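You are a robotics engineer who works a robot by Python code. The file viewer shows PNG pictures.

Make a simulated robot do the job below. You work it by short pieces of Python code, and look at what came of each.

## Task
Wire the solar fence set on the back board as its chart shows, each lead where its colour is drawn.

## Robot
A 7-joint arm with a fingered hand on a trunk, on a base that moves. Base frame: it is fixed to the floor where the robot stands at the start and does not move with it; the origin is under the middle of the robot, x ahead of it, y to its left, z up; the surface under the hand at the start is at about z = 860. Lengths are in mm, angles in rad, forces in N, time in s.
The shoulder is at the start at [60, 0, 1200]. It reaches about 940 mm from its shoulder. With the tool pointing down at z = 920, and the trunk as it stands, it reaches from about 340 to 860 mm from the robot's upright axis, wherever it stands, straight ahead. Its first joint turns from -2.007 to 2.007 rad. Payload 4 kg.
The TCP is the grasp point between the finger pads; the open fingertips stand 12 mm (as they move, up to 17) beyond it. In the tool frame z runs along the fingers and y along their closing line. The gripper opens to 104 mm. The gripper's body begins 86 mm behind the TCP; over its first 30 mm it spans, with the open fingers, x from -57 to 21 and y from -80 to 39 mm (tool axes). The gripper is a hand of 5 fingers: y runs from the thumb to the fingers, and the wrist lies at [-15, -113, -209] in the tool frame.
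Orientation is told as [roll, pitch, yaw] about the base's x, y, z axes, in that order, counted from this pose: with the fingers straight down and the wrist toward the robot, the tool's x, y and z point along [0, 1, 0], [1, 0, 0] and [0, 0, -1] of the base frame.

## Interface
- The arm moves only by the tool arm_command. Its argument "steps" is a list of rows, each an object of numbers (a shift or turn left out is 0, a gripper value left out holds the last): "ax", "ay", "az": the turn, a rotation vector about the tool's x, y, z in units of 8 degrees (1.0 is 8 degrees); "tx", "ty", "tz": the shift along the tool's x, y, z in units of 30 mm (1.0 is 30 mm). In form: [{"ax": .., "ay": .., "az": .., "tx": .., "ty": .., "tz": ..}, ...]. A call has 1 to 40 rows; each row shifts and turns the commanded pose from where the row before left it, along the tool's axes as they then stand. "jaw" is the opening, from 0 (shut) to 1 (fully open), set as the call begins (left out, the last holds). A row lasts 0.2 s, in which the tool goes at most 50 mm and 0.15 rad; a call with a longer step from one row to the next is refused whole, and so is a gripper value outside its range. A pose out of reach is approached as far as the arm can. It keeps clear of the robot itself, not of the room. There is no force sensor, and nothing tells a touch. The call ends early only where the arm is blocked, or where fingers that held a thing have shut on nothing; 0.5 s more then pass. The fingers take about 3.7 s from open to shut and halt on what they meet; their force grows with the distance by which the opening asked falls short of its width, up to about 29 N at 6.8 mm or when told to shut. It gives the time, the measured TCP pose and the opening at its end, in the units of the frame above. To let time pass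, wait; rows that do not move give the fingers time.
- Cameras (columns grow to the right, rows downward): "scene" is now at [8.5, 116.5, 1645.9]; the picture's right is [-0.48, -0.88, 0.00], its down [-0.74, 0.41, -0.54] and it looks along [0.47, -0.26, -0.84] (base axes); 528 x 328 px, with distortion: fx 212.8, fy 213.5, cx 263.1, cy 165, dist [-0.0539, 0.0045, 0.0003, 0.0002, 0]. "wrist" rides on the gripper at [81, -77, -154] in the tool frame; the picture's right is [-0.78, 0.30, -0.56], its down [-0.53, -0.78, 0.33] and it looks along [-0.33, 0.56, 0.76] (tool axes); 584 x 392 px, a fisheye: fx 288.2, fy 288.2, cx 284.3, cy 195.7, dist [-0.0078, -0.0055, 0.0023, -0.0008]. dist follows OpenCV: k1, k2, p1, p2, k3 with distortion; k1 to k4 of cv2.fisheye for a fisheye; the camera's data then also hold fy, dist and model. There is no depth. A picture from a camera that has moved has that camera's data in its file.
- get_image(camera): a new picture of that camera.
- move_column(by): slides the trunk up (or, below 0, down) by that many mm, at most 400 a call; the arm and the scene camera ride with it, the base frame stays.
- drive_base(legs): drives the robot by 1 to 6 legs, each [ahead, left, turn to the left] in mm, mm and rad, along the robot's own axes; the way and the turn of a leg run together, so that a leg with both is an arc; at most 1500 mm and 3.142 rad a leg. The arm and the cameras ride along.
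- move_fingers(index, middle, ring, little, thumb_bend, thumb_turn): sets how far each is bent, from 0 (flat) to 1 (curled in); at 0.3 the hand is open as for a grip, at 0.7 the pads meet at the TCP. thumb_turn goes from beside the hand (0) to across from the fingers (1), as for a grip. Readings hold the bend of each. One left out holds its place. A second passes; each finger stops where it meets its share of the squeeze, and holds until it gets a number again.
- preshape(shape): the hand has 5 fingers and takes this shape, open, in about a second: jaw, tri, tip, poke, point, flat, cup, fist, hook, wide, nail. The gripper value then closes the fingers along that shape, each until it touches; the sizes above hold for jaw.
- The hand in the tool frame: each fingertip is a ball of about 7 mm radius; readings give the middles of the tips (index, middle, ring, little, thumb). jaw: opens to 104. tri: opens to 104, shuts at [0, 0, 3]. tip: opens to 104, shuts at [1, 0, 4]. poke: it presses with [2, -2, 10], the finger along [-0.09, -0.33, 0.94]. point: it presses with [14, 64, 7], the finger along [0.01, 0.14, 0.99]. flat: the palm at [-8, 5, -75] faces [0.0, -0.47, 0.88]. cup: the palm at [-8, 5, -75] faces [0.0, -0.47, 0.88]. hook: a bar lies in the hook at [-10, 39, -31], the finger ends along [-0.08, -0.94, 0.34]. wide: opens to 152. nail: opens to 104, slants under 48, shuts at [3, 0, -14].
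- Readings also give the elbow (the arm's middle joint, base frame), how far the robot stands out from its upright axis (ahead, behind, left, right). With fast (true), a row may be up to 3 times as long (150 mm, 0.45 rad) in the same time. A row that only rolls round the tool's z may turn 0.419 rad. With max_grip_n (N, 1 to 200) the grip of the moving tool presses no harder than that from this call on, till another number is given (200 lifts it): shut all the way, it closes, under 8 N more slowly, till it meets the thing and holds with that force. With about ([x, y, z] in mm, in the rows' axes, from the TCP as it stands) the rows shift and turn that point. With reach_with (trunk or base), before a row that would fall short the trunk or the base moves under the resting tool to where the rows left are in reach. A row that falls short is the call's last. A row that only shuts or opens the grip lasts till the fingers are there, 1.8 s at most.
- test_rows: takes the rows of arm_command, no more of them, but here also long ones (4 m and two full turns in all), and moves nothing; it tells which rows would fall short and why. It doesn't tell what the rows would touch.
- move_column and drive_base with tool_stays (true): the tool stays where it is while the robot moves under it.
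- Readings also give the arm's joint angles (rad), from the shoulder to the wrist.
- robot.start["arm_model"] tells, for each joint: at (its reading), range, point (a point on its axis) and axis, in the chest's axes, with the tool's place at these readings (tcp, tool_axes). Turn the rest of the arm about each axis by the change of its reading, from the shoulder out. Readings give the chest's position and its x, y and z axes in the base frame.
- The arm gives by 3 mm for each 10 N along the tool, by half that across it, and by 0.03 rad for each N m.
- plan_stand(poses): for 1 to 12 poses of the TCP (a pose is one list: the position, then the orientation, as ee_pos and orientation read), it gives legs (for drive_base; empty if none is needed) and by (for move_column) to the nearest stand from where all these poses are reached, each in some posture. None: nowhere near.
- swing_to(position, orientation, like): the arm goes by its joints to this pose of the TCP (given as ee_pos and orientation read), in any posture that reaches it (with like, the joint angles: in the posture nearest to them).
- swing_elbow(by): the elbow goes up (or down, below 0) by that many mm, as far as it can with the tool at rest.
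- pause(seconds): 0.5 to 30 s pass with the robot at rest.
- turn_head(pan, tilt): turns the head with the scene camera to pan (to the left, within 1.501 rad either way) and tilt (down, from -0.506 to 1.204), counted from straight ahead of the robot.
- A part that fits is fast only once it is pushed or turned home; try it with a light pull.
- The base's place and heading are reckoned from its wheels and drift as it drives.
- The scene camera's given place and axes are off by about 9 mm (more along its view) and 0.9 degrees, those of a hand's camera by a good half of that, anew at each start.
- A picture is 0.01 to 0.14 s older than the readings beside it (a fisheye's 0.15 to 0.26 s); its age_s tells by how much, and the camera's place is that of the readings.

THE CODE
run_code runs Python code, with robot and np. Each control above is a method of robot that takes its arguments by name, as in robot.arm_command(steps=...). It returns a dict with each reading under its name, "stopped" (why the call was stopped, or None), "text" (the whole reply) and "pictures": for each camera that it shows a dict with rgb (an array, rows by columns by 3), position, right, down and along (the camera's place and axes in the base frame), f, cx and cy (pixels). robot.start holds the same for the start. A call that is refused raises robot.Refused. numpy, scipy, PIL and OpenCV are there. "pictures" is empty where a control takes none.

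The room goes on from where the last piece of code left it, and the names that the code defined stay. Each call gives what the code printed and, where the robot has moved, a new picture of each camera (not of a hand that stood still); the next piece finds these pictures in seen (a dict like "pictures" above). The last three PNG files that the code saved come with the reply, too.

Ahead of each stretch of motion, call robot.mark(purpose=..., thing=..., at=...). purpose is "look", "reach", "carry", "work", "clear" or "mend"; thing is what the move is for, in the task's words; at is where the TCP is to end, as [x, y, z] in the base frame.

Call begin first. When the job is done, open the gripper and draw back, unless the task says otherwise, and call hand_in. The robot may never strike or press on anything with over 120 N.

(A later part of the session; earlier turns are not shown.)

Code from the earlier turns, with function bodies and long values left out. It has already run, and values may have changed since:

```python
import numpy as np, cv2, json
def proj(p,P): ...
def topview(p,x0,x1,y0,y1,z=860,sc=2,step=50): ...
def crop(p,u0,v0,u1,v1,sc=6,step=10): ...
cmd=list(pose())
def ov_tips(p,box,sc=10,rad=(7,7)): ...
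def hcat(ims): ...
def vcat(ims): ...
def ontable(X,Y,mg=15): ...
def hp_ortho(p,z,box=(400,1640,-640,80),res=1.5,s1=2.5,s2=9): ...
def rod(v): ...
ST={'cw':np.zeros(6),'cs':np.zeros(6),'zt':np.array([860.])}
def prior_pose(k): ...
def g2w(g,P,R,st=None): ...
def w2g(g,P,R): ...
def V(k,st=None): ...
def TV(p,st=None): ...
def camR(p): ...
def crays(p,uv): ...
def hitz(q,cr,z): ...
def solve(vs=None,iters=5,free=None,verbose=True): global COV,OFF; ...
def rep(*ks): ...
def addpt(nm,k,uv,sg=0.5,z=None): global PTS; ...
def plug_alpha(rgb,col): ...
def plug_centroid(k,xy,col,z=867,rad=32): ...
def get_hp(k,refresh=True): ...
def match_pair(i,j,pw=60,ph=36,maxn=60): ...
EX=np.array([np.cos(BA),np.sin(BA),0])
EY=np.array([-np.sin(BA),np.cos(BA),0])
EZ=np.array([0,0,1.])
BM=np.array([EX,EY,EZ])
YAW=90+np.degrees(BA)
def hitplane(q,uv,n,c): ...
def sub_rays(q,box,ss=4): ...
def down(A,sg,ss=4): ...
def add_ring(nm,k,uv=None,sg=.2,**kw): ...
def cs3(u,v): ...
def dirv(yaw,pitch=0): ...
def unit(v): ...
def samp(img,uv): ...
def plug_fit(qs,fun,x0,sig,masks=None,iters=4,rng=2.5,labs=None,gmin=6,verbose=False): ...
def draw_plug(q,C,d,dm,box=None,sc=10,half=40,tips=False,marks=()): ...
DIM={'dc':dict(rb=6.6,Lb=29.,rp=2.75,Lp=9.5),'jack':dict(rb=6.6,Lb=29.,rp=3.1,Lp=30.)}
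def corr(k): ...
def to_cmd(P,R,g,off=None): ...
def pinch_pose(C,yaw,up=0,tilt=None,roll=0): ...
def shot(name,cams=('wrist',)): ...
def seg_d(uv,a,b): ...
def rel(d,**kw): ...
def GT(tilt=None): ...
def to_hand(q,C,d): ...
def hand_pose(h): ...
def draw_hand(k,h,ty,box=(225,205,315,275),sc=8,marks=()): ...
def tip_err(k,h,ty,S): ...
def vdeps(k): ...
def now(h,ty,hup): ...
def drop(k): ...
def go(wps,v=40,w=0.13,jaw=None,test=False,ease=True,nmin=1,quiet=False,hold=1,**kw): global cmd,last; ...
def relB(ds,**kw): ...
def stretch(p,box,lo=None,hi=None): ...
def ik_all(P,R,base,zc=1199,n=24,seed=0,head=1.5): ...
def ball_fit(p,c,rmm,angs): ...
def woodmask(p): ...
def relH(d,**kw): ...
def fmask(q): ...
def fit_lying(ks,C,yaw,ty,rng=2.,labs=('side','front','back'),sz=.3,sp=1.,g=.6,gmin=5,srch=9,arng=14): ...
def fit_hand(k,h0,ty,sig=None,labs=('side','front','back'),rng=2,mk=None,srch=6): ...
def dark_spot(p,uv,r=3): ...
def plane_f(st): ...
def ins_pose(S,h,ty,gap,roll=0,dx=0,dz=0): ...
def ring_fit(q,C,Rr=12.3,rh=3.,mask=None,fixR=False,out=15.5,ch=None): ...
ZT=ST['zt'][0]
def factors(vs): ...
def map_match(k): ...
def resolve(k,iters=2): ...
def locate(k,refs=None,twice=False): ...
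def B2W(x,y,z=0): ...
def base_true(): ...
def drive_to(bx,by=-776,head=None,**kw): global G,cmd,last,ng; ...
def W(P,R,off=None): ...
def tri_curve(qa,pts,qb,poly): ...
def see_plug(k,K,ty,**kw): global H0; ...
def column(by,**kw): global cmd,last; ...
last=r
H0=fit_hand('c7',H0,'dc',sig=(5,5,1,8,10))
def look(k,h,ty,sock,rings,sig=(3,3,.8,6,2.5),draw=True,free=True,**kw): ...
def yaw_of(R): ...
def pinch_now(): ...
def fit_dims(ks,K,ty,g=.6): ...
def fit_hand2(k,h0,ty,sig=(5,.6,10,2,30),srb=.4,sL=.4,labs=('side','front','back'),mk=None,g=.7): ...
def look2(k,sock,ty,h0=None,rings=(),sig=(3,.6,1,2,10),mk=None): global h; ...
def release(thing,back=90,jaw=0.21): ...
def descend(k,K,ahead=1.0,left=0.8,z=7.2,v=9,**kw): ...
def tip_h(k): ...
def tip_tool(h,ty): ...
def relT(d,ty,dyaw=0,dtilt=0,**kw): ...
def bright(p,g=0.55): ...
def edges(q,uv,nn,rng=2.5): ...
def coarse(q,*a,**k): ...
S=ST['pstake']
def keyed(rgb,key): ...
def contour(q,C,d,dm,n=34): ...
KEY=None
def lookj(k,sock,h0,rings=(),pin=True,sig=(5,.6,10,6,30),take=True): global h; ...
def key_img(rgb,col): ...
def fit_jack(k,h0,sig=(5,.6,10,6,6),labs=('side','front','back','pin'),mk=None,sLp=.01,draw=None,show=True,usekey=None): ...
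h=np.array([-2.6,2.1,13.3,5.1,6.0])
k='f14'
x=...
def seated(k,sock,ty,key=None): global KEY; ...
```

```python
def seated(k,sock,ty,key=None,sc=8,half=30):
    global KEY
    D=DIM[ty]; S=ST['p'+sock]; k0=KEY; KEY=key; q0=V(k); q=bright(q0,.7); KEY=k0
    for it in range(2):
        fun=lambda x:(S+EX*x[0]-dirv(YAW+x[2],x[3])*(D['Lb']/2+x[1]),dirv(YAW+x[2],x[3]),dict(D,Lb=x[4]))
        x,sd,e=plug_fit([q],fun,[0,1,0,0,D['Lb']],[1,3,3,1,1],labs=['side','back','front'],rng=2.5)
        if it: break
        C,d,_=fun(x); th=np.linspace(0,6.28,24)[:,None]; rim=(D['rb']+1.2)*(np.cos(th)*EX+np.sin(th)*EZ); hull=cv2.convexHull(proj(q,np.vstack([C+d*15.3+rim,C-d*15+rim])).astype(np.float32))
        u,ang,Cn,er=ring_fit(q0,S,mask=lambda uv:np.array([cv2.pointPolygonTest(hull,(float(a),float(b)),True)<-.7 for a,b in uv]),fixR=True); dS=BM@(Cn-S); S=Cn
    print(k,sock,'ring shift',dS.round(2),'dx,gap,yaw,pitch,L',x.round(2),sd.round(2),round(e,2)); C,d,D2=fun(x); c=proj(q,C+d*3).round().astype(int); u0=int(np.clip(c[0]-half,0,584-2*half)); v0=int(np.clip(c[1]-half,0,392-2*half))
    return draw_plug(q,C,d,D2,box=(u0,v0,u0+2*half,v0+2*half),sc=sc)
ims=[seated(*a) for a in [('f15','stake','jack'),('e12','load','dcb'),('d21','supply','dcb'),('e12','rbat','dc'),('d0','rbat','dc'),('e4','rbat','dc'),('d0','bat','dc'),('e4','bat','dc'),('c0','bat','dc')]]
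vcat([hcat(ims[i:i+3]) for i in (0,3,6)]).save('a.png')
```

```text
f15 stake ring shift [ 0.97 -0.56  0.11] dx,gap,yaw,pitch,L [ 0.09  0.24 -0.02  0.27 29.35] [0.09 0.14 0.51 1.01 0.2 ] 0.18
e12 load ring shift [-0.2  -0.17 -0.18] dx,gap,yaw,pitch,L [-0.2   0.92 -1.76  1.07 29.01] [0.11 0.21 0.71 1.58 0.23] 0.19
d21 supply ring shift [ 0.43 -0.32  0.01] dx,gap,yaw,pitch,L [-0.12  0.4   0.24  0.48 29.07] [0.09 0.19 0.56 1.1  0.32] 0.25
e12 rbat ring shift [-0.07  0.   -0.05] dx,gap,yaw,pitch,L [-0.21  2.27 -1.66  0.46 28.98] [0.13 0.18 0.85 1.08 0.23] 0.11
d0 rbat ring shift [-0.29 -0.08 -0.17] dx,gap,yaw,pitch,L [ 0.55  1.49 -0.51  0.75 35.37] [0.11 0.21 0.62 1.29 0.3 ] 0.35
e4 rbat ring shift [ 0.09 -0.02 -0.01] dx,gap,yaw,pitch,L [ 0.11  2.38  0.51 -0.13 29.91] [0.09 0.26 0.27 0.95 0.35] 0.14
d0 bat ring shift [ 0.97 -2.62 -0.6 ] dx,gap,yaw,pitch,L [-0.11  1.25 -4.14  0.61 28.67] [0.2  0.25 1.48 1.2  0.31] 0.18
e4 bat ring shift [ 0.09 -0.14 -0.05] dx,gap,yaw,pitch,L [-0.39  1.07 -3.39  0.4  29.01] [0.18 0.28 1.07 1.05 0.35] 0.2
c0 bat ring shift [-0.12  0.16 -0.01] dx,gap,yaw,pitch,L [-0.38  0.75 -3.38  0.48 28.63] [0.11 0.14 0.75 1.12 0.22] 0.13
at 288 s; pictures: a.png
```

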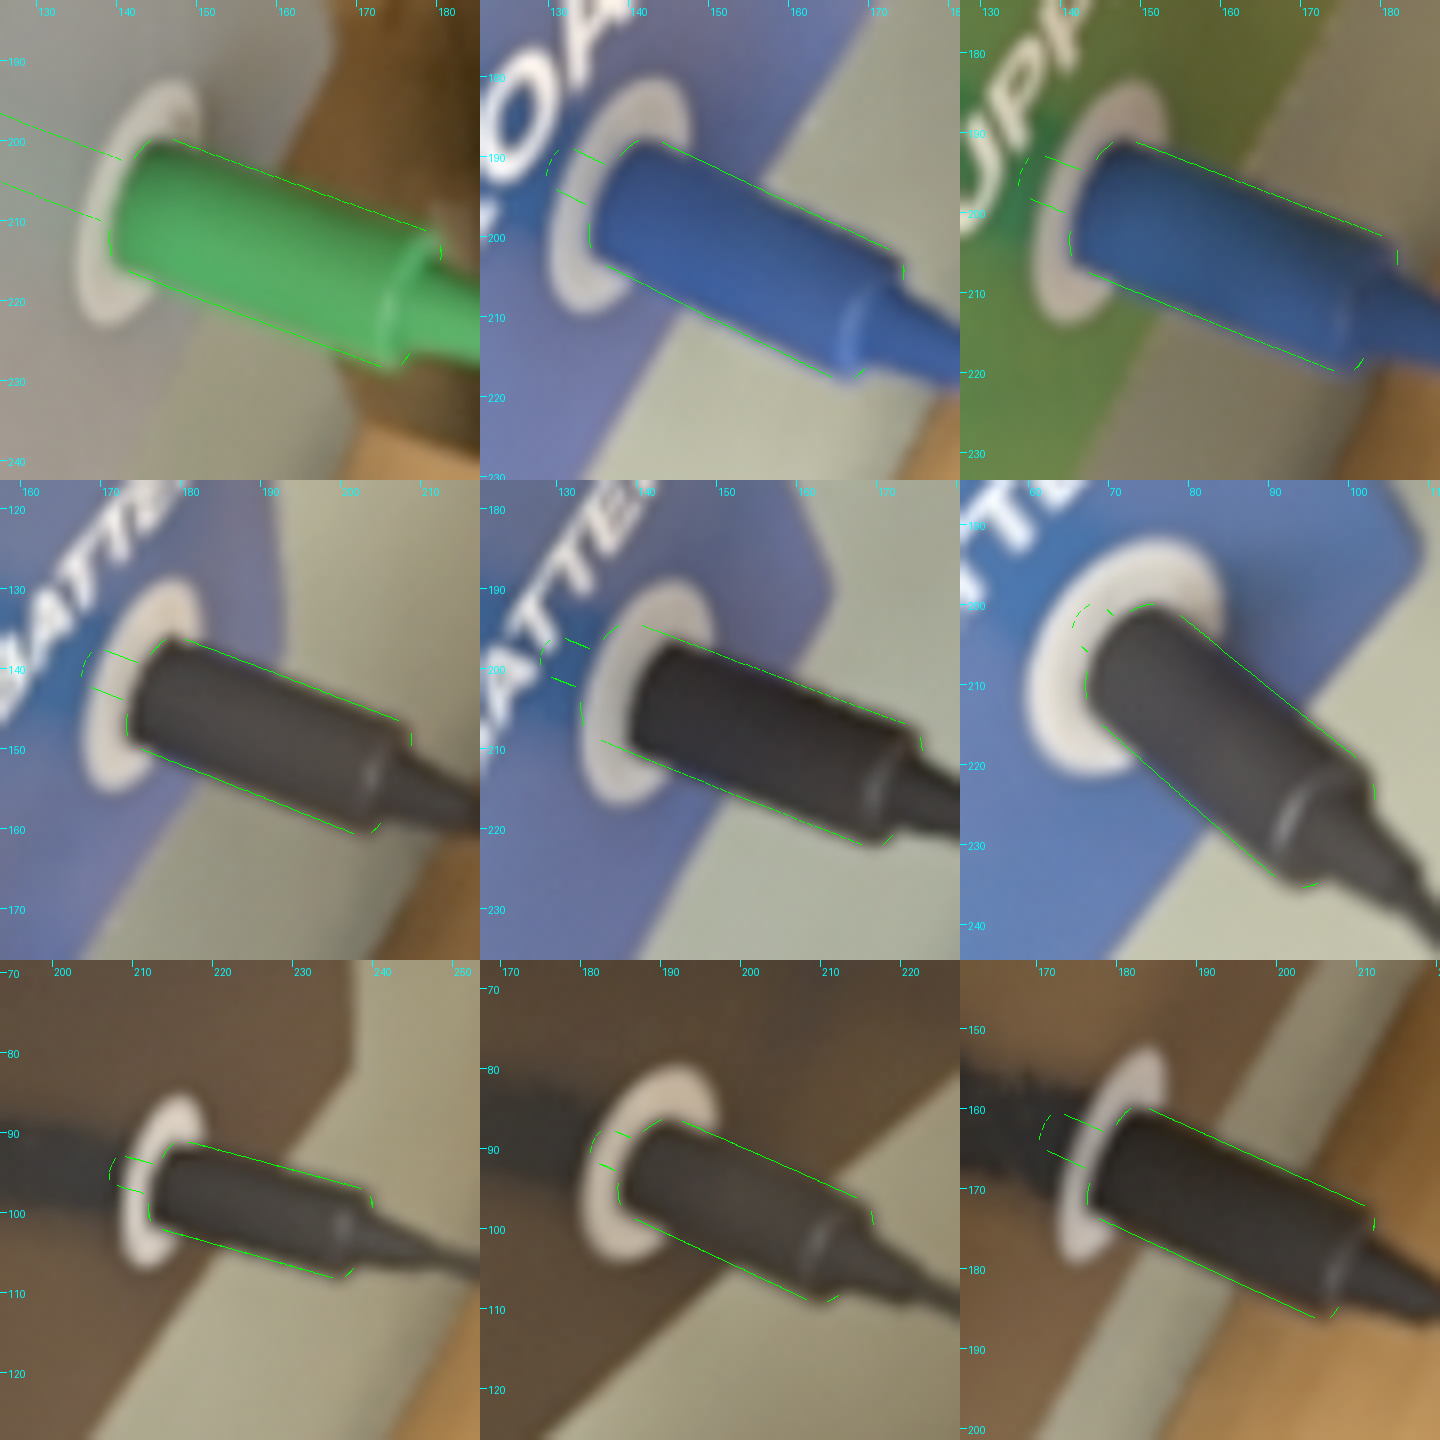

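```python
KEY='green'
K=fit_lying(['f15s'],(1143,-310),208,'jack',sz=.01,sp=.1,srch=2,arng=4); K[3]=208
C=np.r_[K[:2],ZT+7.3]
wps=[W(*pinch_pose([1470,-300,1180],110)),W(*pinch_pose([1290,-350,1080],165)),W(*pinch_pose([1170,-320,970],200)),W(*pinch_pose(C,K[3],up=50)),W(*pinch_pose(C,K[3],up=20))]
t=go(wps+[W(*pinch_pose(C,K[3],up=-3))],test=True)
if 'every row' in t['text']:
    robot.mark(purpose='reach',thing='green lead, second plug',at=[float(v) for v in W(*pinch_pose(C,K[3]))[0]])
    go(wps,hold=2,max_grip_n=200)
    shot('g0',('scene','wrist')); locate('g0'); K=see_plug('g0',K,'jack')
```

```text
plug [1143.57 -309.56  866.45  208.99    0.  ] [0.58 0.38 0.01 1.68 0.1 ] 0.15
22 every row is in reach

22 rows; stopped None t 292.4 pos [1145.4 -310.7  874.9] errB [-0.3  0.2  0.9] [ 0.001 -0.001 -0.004] gap 21.9 tips [2.3, 19.8, -12.3] [2.5, -19.4, -14.7] q [-0.058, 1.246, -0.113, 1.562, -1.424, -0.787, 1.216] elbow [1256.0, -473.9, 1384.9] chest [1246.7, -864.4, 1271.6]
g0 41 dv [-0.14  1.13  1.26 -1.08  1.24  0.9 ] g [-4.64 -0.3   3.6 ]
plug [1141.28 -310.51  866.45  207.24   -0.  ] [0.09 0.07 0.01 0.37 0.1 ] 0.21
plug-pinch (fwd,left,up) [  2.1   1.8 -23.4] yaw -0.6 tip heights [28.8 31. ] chest [-0.0006, 0.002, 1.0]
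at 292 s; pictures: scene, wrist, a.png
```

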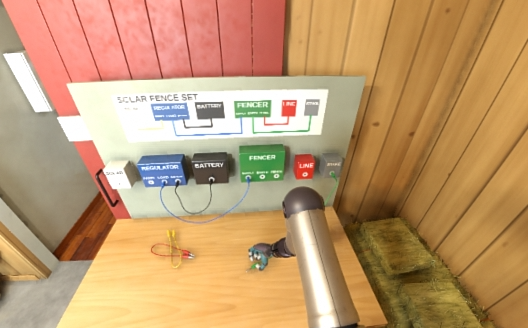

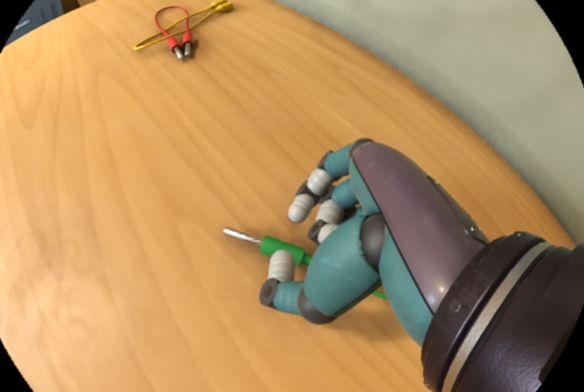

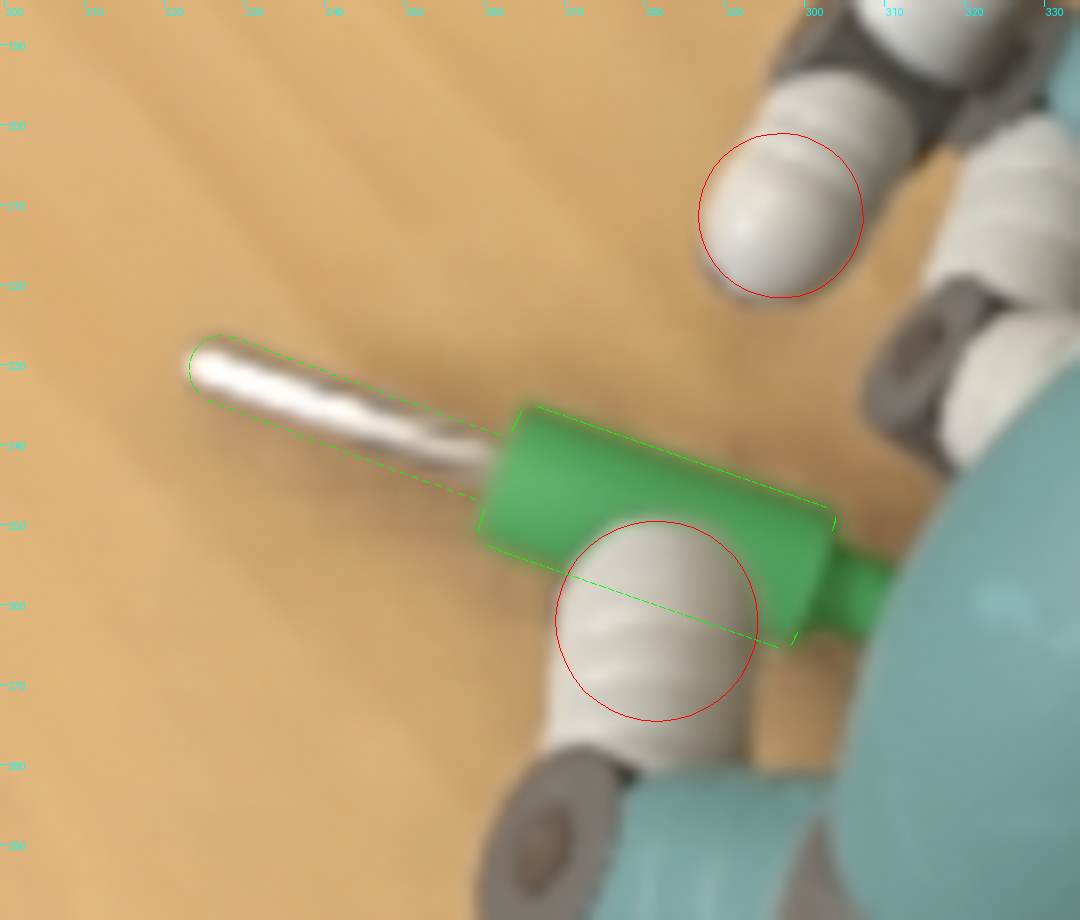

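```python
def grab(p,i,K,ty,mark,ahead=0.7,left=0.6):
    global h
    k=lambda j:'%s%d'%(p,i+j)
    descend(k(0),K,ahead=ahead,left=left)
    shot(k(1)); locate(k(1)); K=see_plug(k(1),K,ty); th=tip_h(k(1)); print('tip height',th,H0.round(1))
    if th>8.7 or abs(H0[1])>4 or abs(H0[0]+3)>3.5: print('NOT closing'); return K
    relH([0,np.clip(H0[1]-1,-1,1)*.5,-np.clip(th-7.1,.3,1.4)],jaw=0.0,max_grip_n=200,hold=4)
    shot(k(2)); locate(k(2)); K=see_plug(k(2),K,ty); print(tip_h(k(2)),H0.round(1))
    if 4<last['finger_gap']<11:
        robot.mark(**mark); relH([0,0,22],v=5,hold=1); shot(k(3))
        h=fit_hand2(k(3),[H0[0],1.3,12.8,1,3],ty,sig=(5,.6,10,5,3))[:5]; draw_hand(k(3),h,ty,box=(205,185,335,290)).save('a.png')
    return K
S=ST['pearth']
K=grab('g',0,K,'jack',dict(purpose='carry',thing='green lead, second plug, to EARTH',at=[float(v) for v in W(*ins_pose(S,[-2,1.3,13,1,4],'jack',-30))[0]]))
```

```text
7 rows; stopped None t 293.8 pos [1146.4 -312.1  853.6] errB [1.6 0.6 3.2] [0.005 0.007 0.001] gap 21.9 tips [3.4, 18.2, -13.8] [2.4, -18.8, -15.3] q [-0.045, 1.307, -0.103, 1.524, -1.396, -0.791, 1.182] elbow [1260.2, -466.6, 1363.3] chest [1244.6, -862.8, 1271.2]
g1 41 dv [-0.05  1.11  0.14 -1.23  0.22 -0.77] g [-5.   -0.05  3.08]
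plug [1141.62 -310.16  866.45  206.2    -0.  ] [0.1  0.06 0.01 0.31 0.1 ] 0.28
plug-pinch (fwd,left,up) [ 2.2 -0.7 -1.9] yaw -1.1 tip heights [8.1 8.7] chest [-0.0004, 0.0013, 1.0]
tip height 8.112773590196298 [-2.1 -0.4 12.3 -1.1 -0.3]
5 rows; stopped None t 295.5 pos [1145.9 -309.5  852.8] errB [1.2 2.7 3.4] [0.006 0.007 0.001] gap 9.6 tips [4.1, 9.7, -14.5] [4.3, -11.7, -17.1] q [-0.045, 1.312, -0.101, 1.52, -1.391, -0.789, 1.178] elbow [1260.0, -465.3, 1360.1] chest [1244.5, -862.7, 1271.0]
g2 41 dv [-0.01  0.13 -0.88 -0.34 -0.64 -0.38] g [-5.05 -0.02  3.  ]
plug [1141.16 -309.13  866.45  204.33    0.  ] [0.1  0.08 0.01 0.45 0.1 ] 0.4
plug-pinch (fwd,left,up) [ 1.6 -1.2 -1.7] yaw -3.0 tip heights [7.1 9.3] chest [-0.0004, 0.0014, 1.0]
6.177072227999815 [-2.2 -0.2 14.2 -3.  -0.3]
7 rows; stopped None t 297.1 pos [1147.2 -312.4  870.6] errB [ 2.6 -0.1 -0.8] [0.002 0.007 0.001] gap 8.2 tips [3.0, 9.6, -13.7] [3.2, -13.3, -16.3] q [-0.049, 1.258, -0.108, 1.564, -1.41, -0.791, 1.199] elbow [1262.3, -473.3, 1377.7] chest [1245.6, -864.2, 1272.5]
g3 [-1.74  1.33 15.07  0.53  3.53  6.56 29.28] [0.18 0.54 1.11 1.3  2.54 0.07 0.25] 0.16 uv [285.9 235. ] slope 20.0
at 297 s; pictures: scene, wrist, a.png
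```

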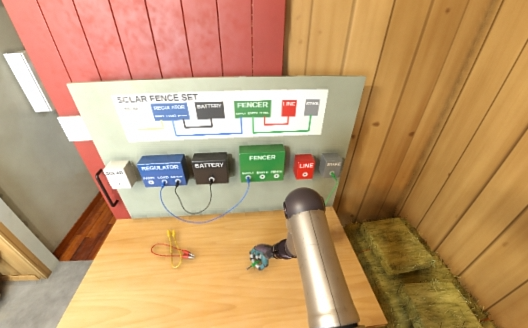

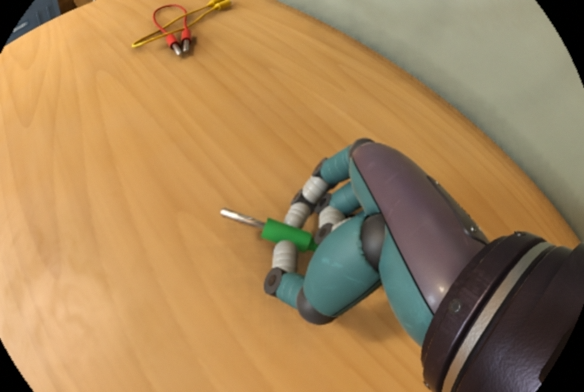

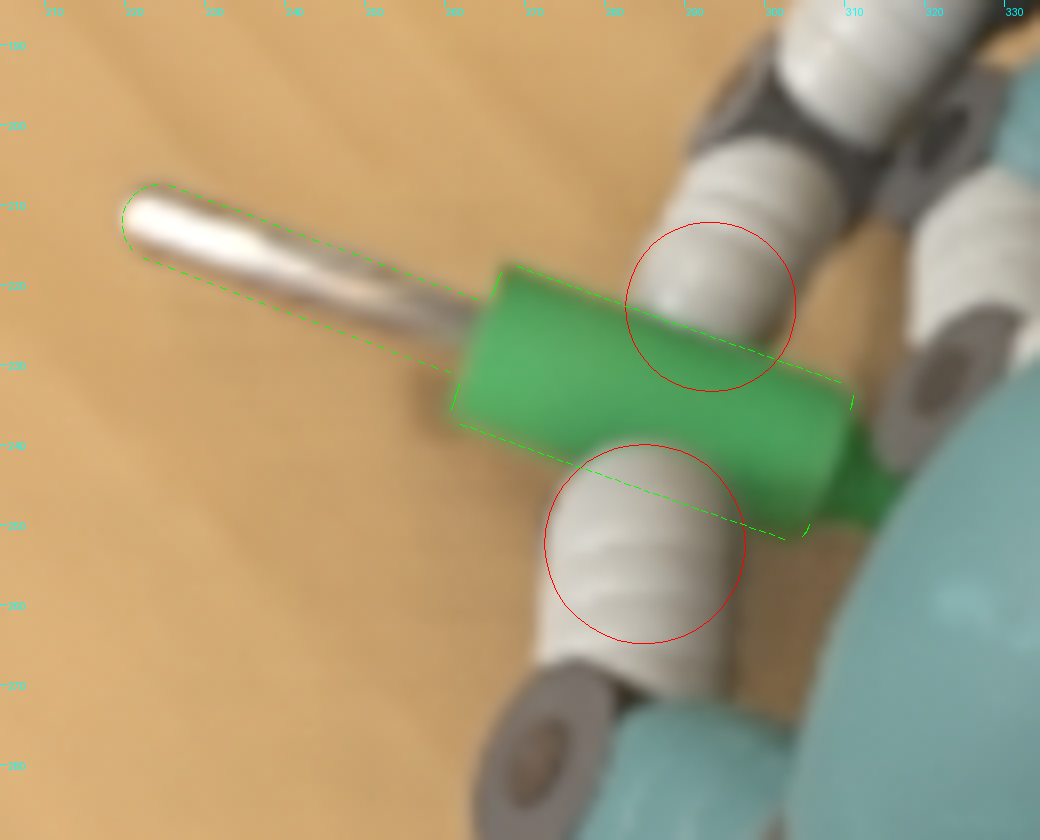

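```python
for k,uv in (('d12',(160,60)),('d13',(222,76)),('d21',(42,97))):
    print(k,(BM@hitplane(V(k),np.array(uv,float),EX,1120)[0]).round(),(BM@hitplane(V(k),np.array(uv,float),EY,32)[0]).round(),(BM@V(k)['position']).round())
print((BM@V('d18')['position']).round())
h=np.array([-1.7,0.9,14.3,0.5,4.5]); NOSE=2.0
wps=[W(*pinch_pose([1165,-320,970],190)),W(*pinch_pose([1210,-310,1090],140)),W(*pinch_pose([1212,-235,1150],97,tilt=27)),W(*ins_pose(S,h,'jack',60)),W(*ins_pose(S,h,'jack',22))]
t=go(wps+[W(*ins_pose(S,h,'jack',-40))],v=30,test=True)
if 'every row' in t['text']:
    go(wps,v=30,hold=3)
    KEY=None; USEKEY=False
    err=lookj('g4','earth',h,rings=['earth','fence'],sig=(5,.6,10,6,6))
```

```text
d12 [1120.   28. 1289.] [1125.   32. 1285.] [1072.   -9. 1326.]
d13 [1120.   33. 1287.] [1117.   32. 1289.] [1072.   13. 1324.]
d21 [1120.   34. 1287.] [1119.   32. 1288.] [1071.  -70. 1350.]
[1071.   27. 1324.]
24 every row is in reach

24 rows; stopped None t 302.6 pos [1219.8 -123.7 1142. ] errB [ 1.1 -0.5 -2.1] [-0.003 -0.001  0.   ] gap 8.1 tips [3.0, 9.6, -13.7] [4.1, -12.9, -15.6] q [-0.813, 1.288, -1.243, 1.035, 0.468, 1.035, 1.82] elbow [1023.5, -559.1, 1367.3] chest [1243.2, -864.1, 1271.3]
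g4 [-1.42  1.07 13.92 -2.17  4.73  6.67 29.32  3.1  30.3 ] sd [0.23 0.55 1.14 1.75 3.5 ] 0.1 slope 22.9 tip [43.3 -0.6 17.6]
g4 [-1.38  0.74 13.27 -2.4   4.66  6.7  29.38  3.08 30.62] sd [0.16 0.5  1.02 1.   2.03] 0.35 slope 23.1 tip [43.7 -1.2 16.9]
earth g4 [189.41 200.29] R 12.3 rms 5.6 B [1216.084   30.428 1159.856]
fence g4 [228.55 133.11] R 12.3 rms 2.4 B [1281.158   30.434 1159.906]
13 dv [ 0.48  0.5  -0.59  0.31  0.67 -1.59] g [-5.21  0.08  2.67]
g4 tip-socket (right,in,up) [  4.78 -20.95  -3.31] axis right/up deg [3.  2.1]
centre-socket [  2.41 -65.76  -4.92] off [ 2.19  0.69 -2.31] chest tilt [-0.0016, 0.0021, 1.0]
at 303 s; pictures: scene, wrist, a.png
```

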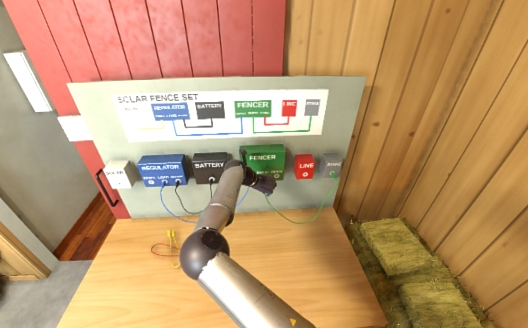

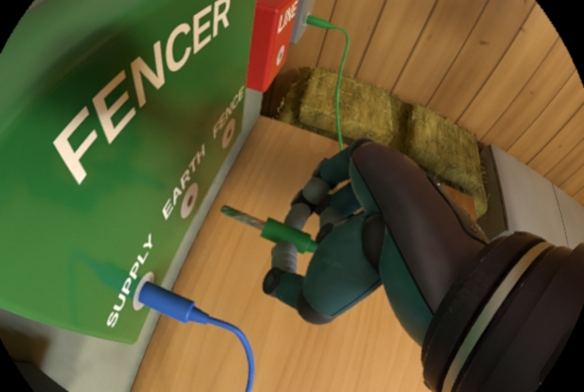

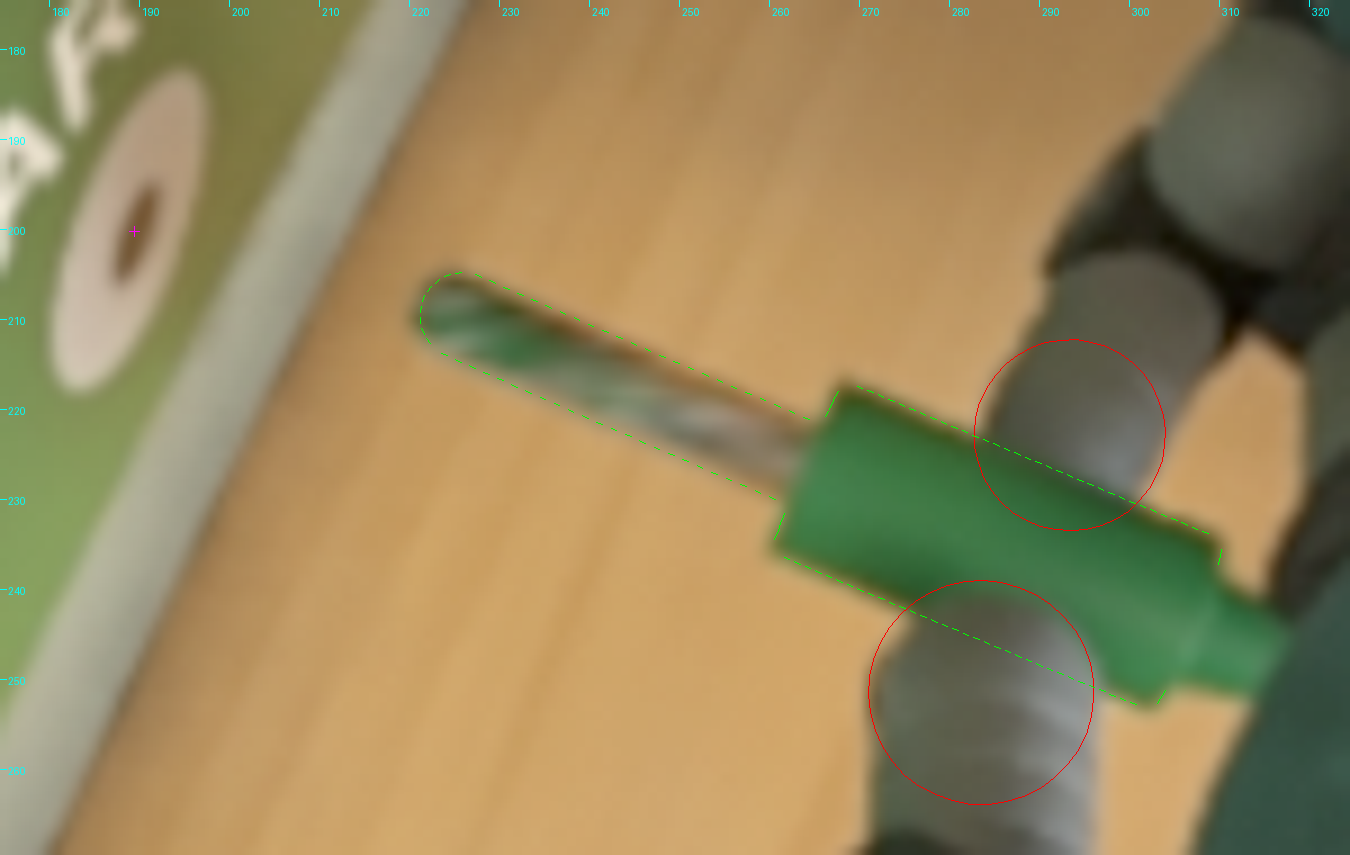

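```python
h=np.array([-1.4,1.0,13.8,-1.9,5.6])
relT([-3.7,18.3,1.9],'jack',dyaw=1.5,dtilt=-0.5,v=7,hold=2)
err=lookj('g5','earth',h,rings=['earth','fence'],sig=(5,.6,10,6,6))
```

```text
7 rows; stopped None t 304.5 pos [1220.1 -105.2 1146. ] errB [ 2.6 -0.2 -0.4] [-0.005 -0.001 -0.003] gap 8.3 tips [3.0, 9.6, -13.7] [4.6, -12.9, -16.0] q [-0.752, 1.3, -1.23, 0.929, 0.464, 1.075, 1.808] elbow [1038.9, -546.6, 1364.5] chest [1243.3, -864.0, 1271.3]
g5 [-1.07  1.14 14.8  -4.47  5.56  6.64 29.3   3.1  30.3 ] sd [0.23 0.53 1.11 1.81 3.57] 0.09 slope 25.3 tip [43.5 -2.3 19.2]
g5 [-1.04  0.71 13.94 -4.49  5.39  6.67 29.4   3.08 30.49] sd [0.14 0.53 1.07 0.85 1.72] 0.33 slope 25.3 tip [43.7 -2.8 18.2]
earth g5 [216.98 208.5 ] R 12.3 rms 5.9 B [1216.063   30.518 1159.888]
fence g5 [253.39 141.06] R 12.24 rms 2.3 B [1281.076   30.6   1159.898]
10 dv [ 0.5   0.32 -0.61  1.16 -0.15 -1.72] g [-5.32  0.14  2.42]
g5 tip-socket (right,in,up) [ 3.44 -2.29  1.15] axis right/up deg [3.8 2.2]
centre-socket [  0.48 -47.06  -0.55] off [ 2.7   0.65 -0.89] chest tilt [-0.0015, 0.0022, 1.0]
at 305 s; pictures: scene, wrist, a.png
```

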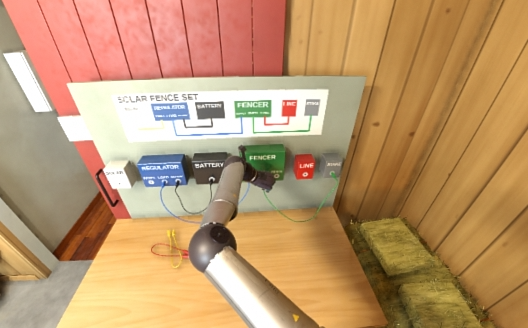

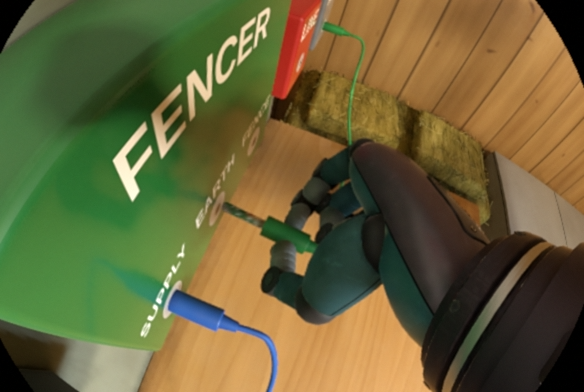

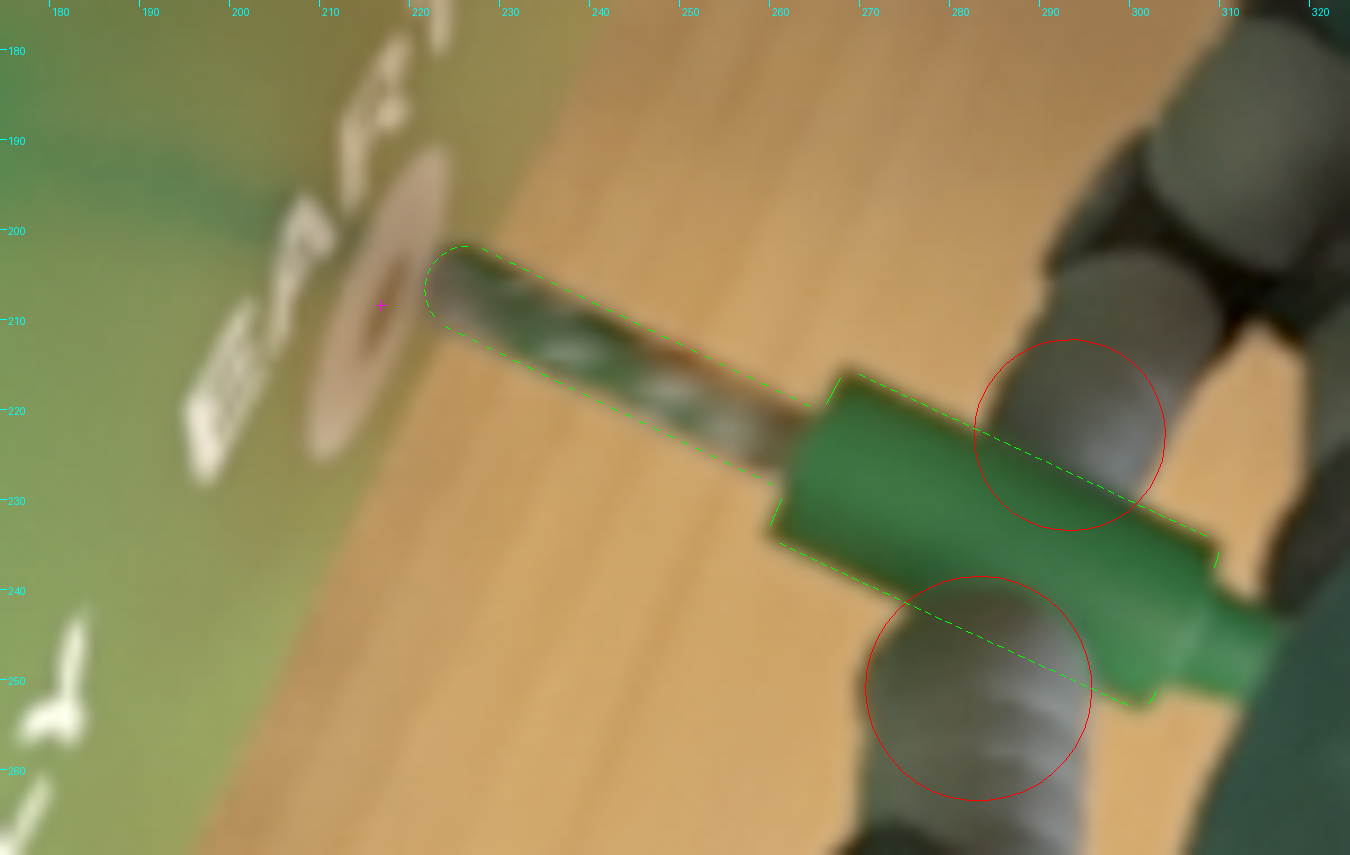

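```python
relB([[-2.9,0.8,-0.9]],v=1.6,hold=2)
err=lookj('g6','earth',[-1.05,1.0,14.3,-4.4,5.6],rings=['earth','fence'],sig=(5,.6,10,6,2))
```

```text
6 rows; stopped None t 305.8 pos [1217.6 -104.  1145.8] errB [2.9 0.  0.3] [-0.004 -0.002 -0.003] gap 8.2 tips [3.0, 9.6, -13.7] [4.4, -12.9, -15.4] q [-0.752, 1.304, -1.229, 0.92, 0.464, 1.08, 1.815] elbow [1038.4, -543.6, 1364.7] chest [1243.3, -864.0, 1271.3]
g6 [-1.27  1.08 14.49 -3.28  5.5   6.63 29.26  3.1  30.3 ] sd [0.14 0.51 1.06 0.94 1.81] 0.08 slope 24.2 tip [43.4 -1.5 18.8]
g6 [-1.2   0.84 14.02 -2.99  5.95  6.64 29.32  3.06 31.35] sd [0.14 0.52 1.07 0.88 1.76] 0.46 slope 24.2 tip [44.4 -1.5 18.8]
earth g6 [220.4  205.28] R 12.3 rms 4.9 B [1216.288   30.579 1160.015]
fence g6 [256.67 138.81] R 12.14 rms 2.5 B [1281.353   30.384 1160.094]
10 dv [ 0.1   0.45 -0.56 -0.23  0.02 -0.42] g [-5.33  0.22  2.36]
g6 tip-socket (right,in,up) [-0.81 -1.16  1.34] axis right/up deg [2.2 2.7]
centre-socket [ -2.53 -45.98  -0.8 ] off [ 2.69  1.01 -0.32] chest tilt [-0.0015, 0.0022, 1.0]
at 306 s; pictures: scene, wrist, a.png
```

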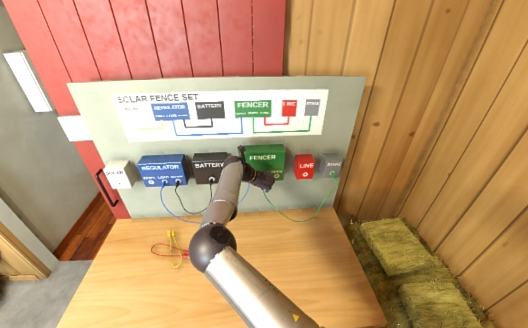

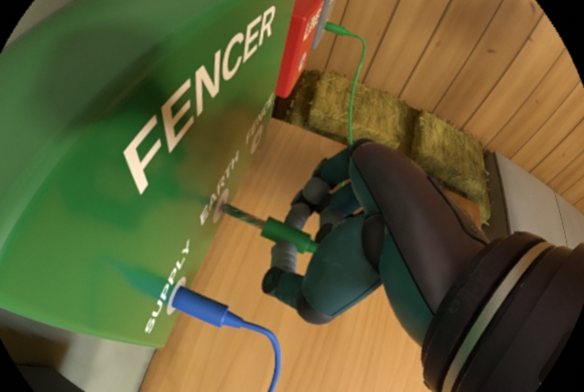

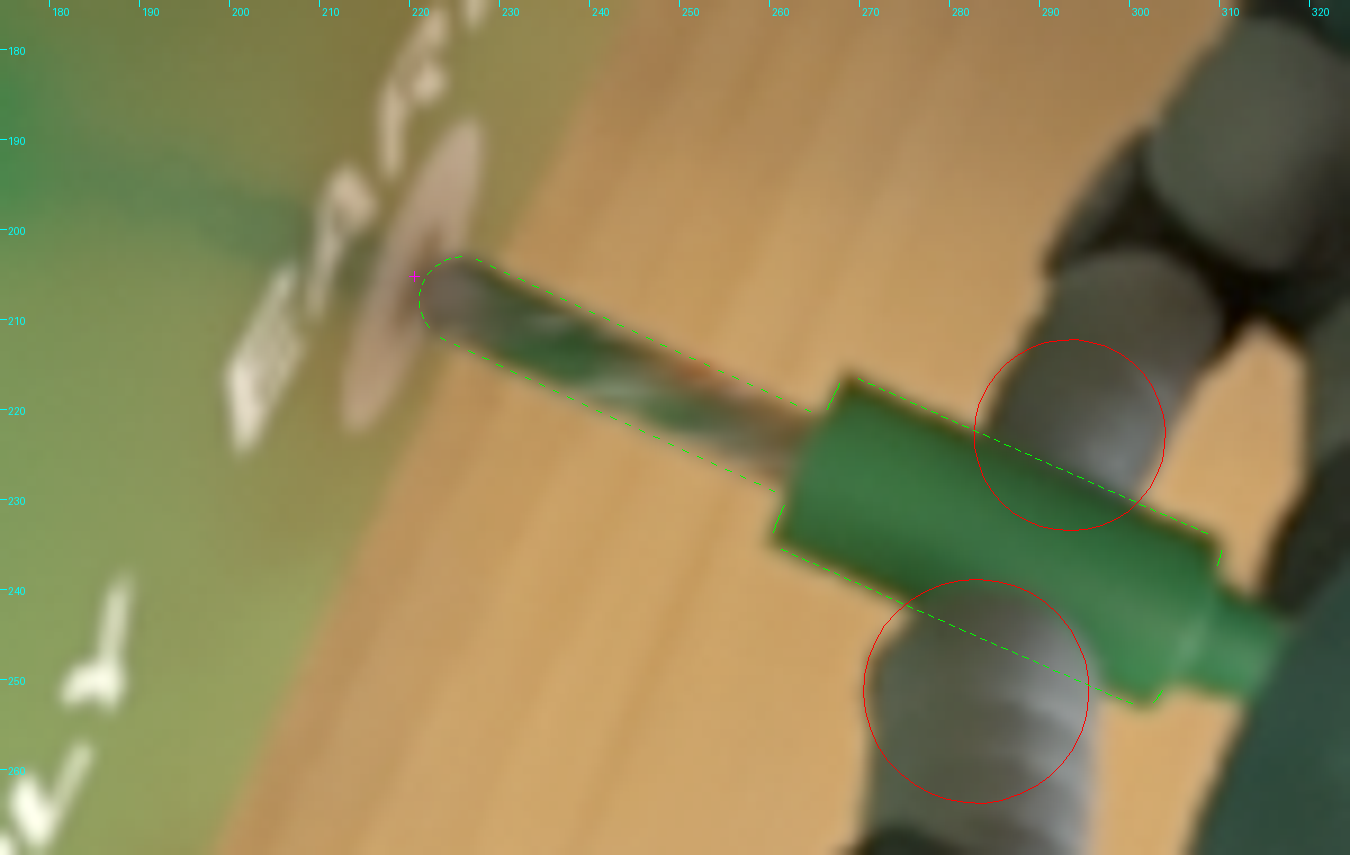

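```python
robot.mark(purpose='work',thing='green lead, second plug, into EARTH',at=[float(v) for v in cmd[0]+EY*31])
relB([[0.4,2.0,-0.8],[0.6,4.5,-0.8],[1.8,9,0.4]],v=1.8,hold=2)
err=lookj('g7','earth',[-1.5,1.0,14.3,-1.5,4.5],rings=['earth','fence'],pin=False,sig=(5,.6,10,6,2))
```

```text
9 rows; stopped None t 307.7 pos [1220.5  -94.9 1146.5] errB [3.3 0.3 0.6] [-0.006 -0.002 -0.003] gap 8.0 tips [3.0, 9.6, -13.7] [4.4, -12.9, -15.4] q [-0.721, 1.312, -1.225, 0.869, 0.463, 1.1, 1.819] elbow [1045.9, -536.9, 1361.4] chest [1243.3, -864.0, 1271.3]
g7 [-1.32  1.25 14.53 -1.73  4.06  6.59 29.4   3.1  30.3 ] sd [0.14 0.58 1.2  0.97 1.88] 0.1 slope 22.2 tip [43.4 -0.1 17.7]
earth g7 [230.88 212.91] R 12.3 rms 3.5 B [1216.354   30.299 1159.993]
fence g7 [265.64 144.43] R 12.02 rms 2.5 B [1281.457   30.188 1160.157]
10 dv [-0.06  0.71 -1.17  0.48  0.05 -0.13] g [-5.28  0.28  2.22]
g7 tip-socket (right,in,up) [0.08 7.25 0.43] axis right/up deg [1.  0.8]
centre-socket [ -0.67 -37.64  -0.17] off [ 3.    0.36 -0.61] chest tilt [-0.0015, 0.0022, 1.0]
at 308 s; pictures: scene, wrist, a.png
```

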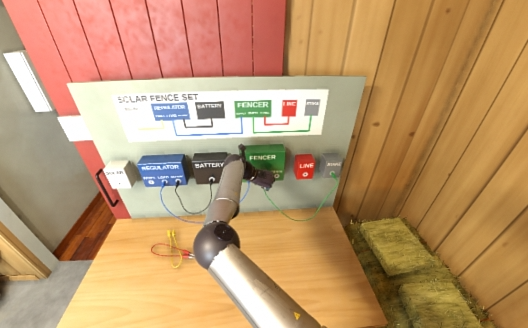

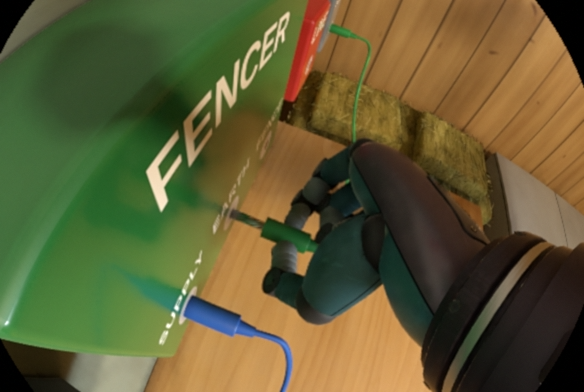

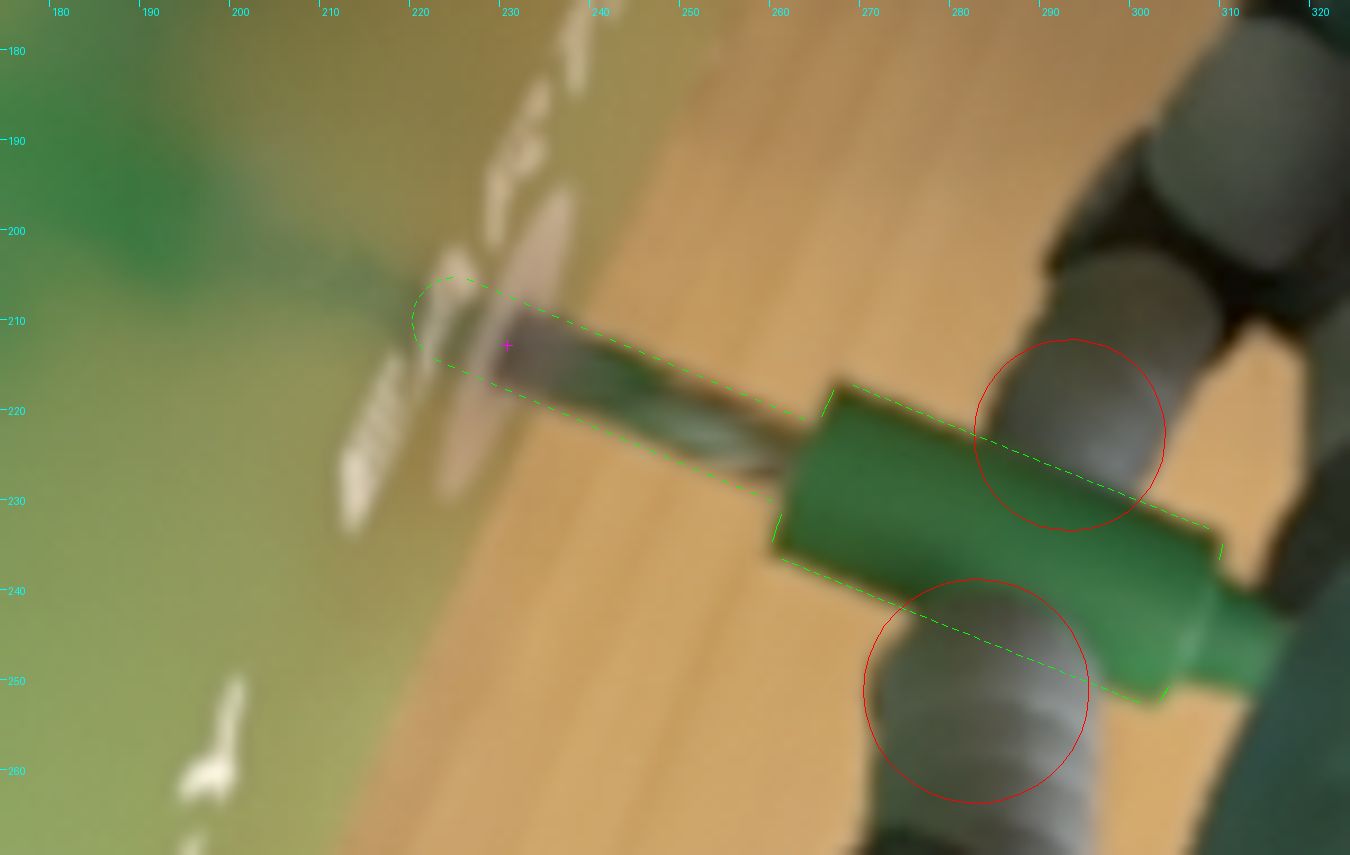

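```python
relB([[0.7,8,0.1],[1.0,19,0.3]],v=2.5,hold=2)
err=lookj('g8','earth',[-2.6,1.0,14.5,-0.5,3.5],pin=False,sig=(5,.6,10,6,1))
```

```text
12 rows; stopped None t 310.2 pos [1221.5  -79.3 1146.9] errB [ 2.2 -3.1  0.7] [-0.003 -0.003 -0.009] gap 7.9 tips [4.3, 9.8, -14.5] [2.0, -12.4, -16.1] q [-0.654, 1.34, -1.218, 0.75, 0.463, 1.148, 1.843] elbow [1062.6, -522.0, 1353.2] chest [1243.7, -865.3, 1272.1]
g8 [-4.22  1.08 15.1   0.81  3.42  6.56 29.27  3.1  30.3 ] sd [0.11 0.51 1.05 0.56 0.98] 0.1 slope 19.6 tip [40.6  1.7 17.8]
5 dv [ 0.09 -0.75  0.01 -1.15 -0.27 -0.42] g [-5.34  0.32  2.1 ]
g8 tip-socket (right,in,up) [-0.45 19.21  1.53] axis right/up deg [-1.3  0.2]
centre-socket [  0.56 -25.68   1.34] off [ 3.   -3.84 -0.13] chest tilt [-0.0016, 0.0006, 1.0]
at 310 s; pictures: scene, wrist, a.png
```

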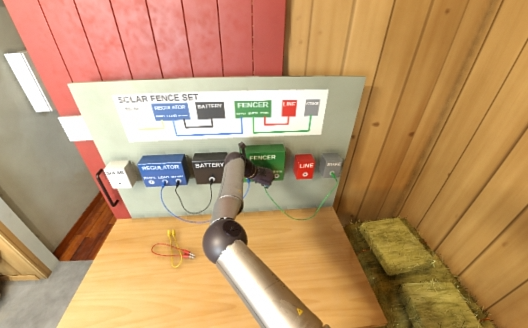

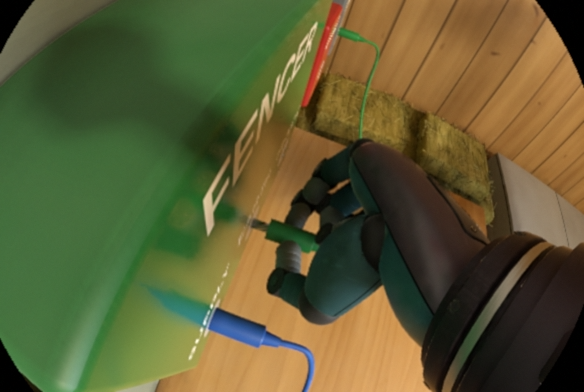

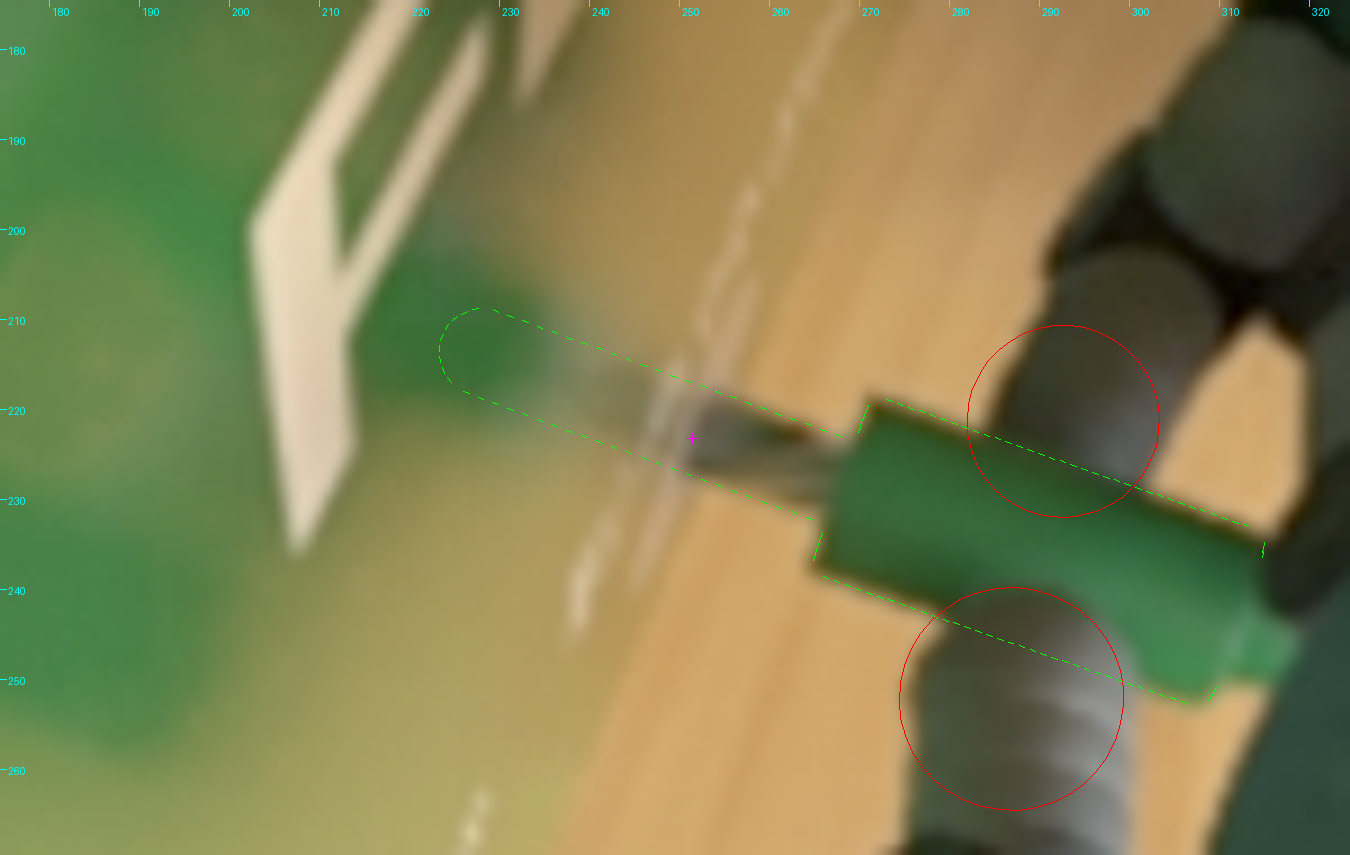

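```python
relB([[-0.6,4,-0.5],[-0.8,13.5,-0.5]],v=2.2,hold=2)
def depthj(k,S,h0=(-4.2,1.1,14.8,0.5,3.4)):
    shot(k); locate(k)
    x=fit_jack(k,h0,sig=(5,.6,10,6,.05),labs=('side','back'),usekey=False,mk=lambda uv,lab,sa:(sa<6)&((lab!='back')|(uv[:,1]>243))); e=tip_err(k,x[:5],'jack',S); q=V(k)
    print('off',(BM@corr(k)[0]).round(2),'chest',last['chest axes'][2]); draw_hand(k,x[:5],'jack',box=(215,185,325,270),sc=8,marks=[q['R'].T@(S-q['P'])]).save('a.png'); return e
depthj('g9',S)
```

```text
10 rows; stopped None t 312.3 pos [1222.6  -67.8 1145.6] errB [ 3.2 -5.  -0.1] [-0.002 -0.002 -0.009] gap 8.1 tips [4.3, 9.8, -14.5] [1.0, -11.8, -17.2] q [-0.6, 1.363, -1.213, 0.648, 0.461, 1.192, 1.868] elbow [1074.9, -510.6, 1344.9] chest [1243.4, -867.4, 1271.6]
g9 3 dv [ 0.09 -0.17 -0.01 -0.07 -0.35 -0.26] g [-5.47  0.27  1.93]
g9 [-4.95  1.09 15.11  1.61  3.4   6.6  29.2   3.1  30.3 ] sd [0.31 0.59 1.56 3.02 0.05] 0.1 slope 18.9 tip [39.9  2.4 17.8]
g9 tip-socket (right,in,up) [-1.14 30.57  1.89] axis right/up deg [-2.   0.3]
off [ 3.65 -5.18  0.65] chest [-0.0016, -0.0004, 1.0]
at 312 s; pictures: scene, wrist, a.png
```

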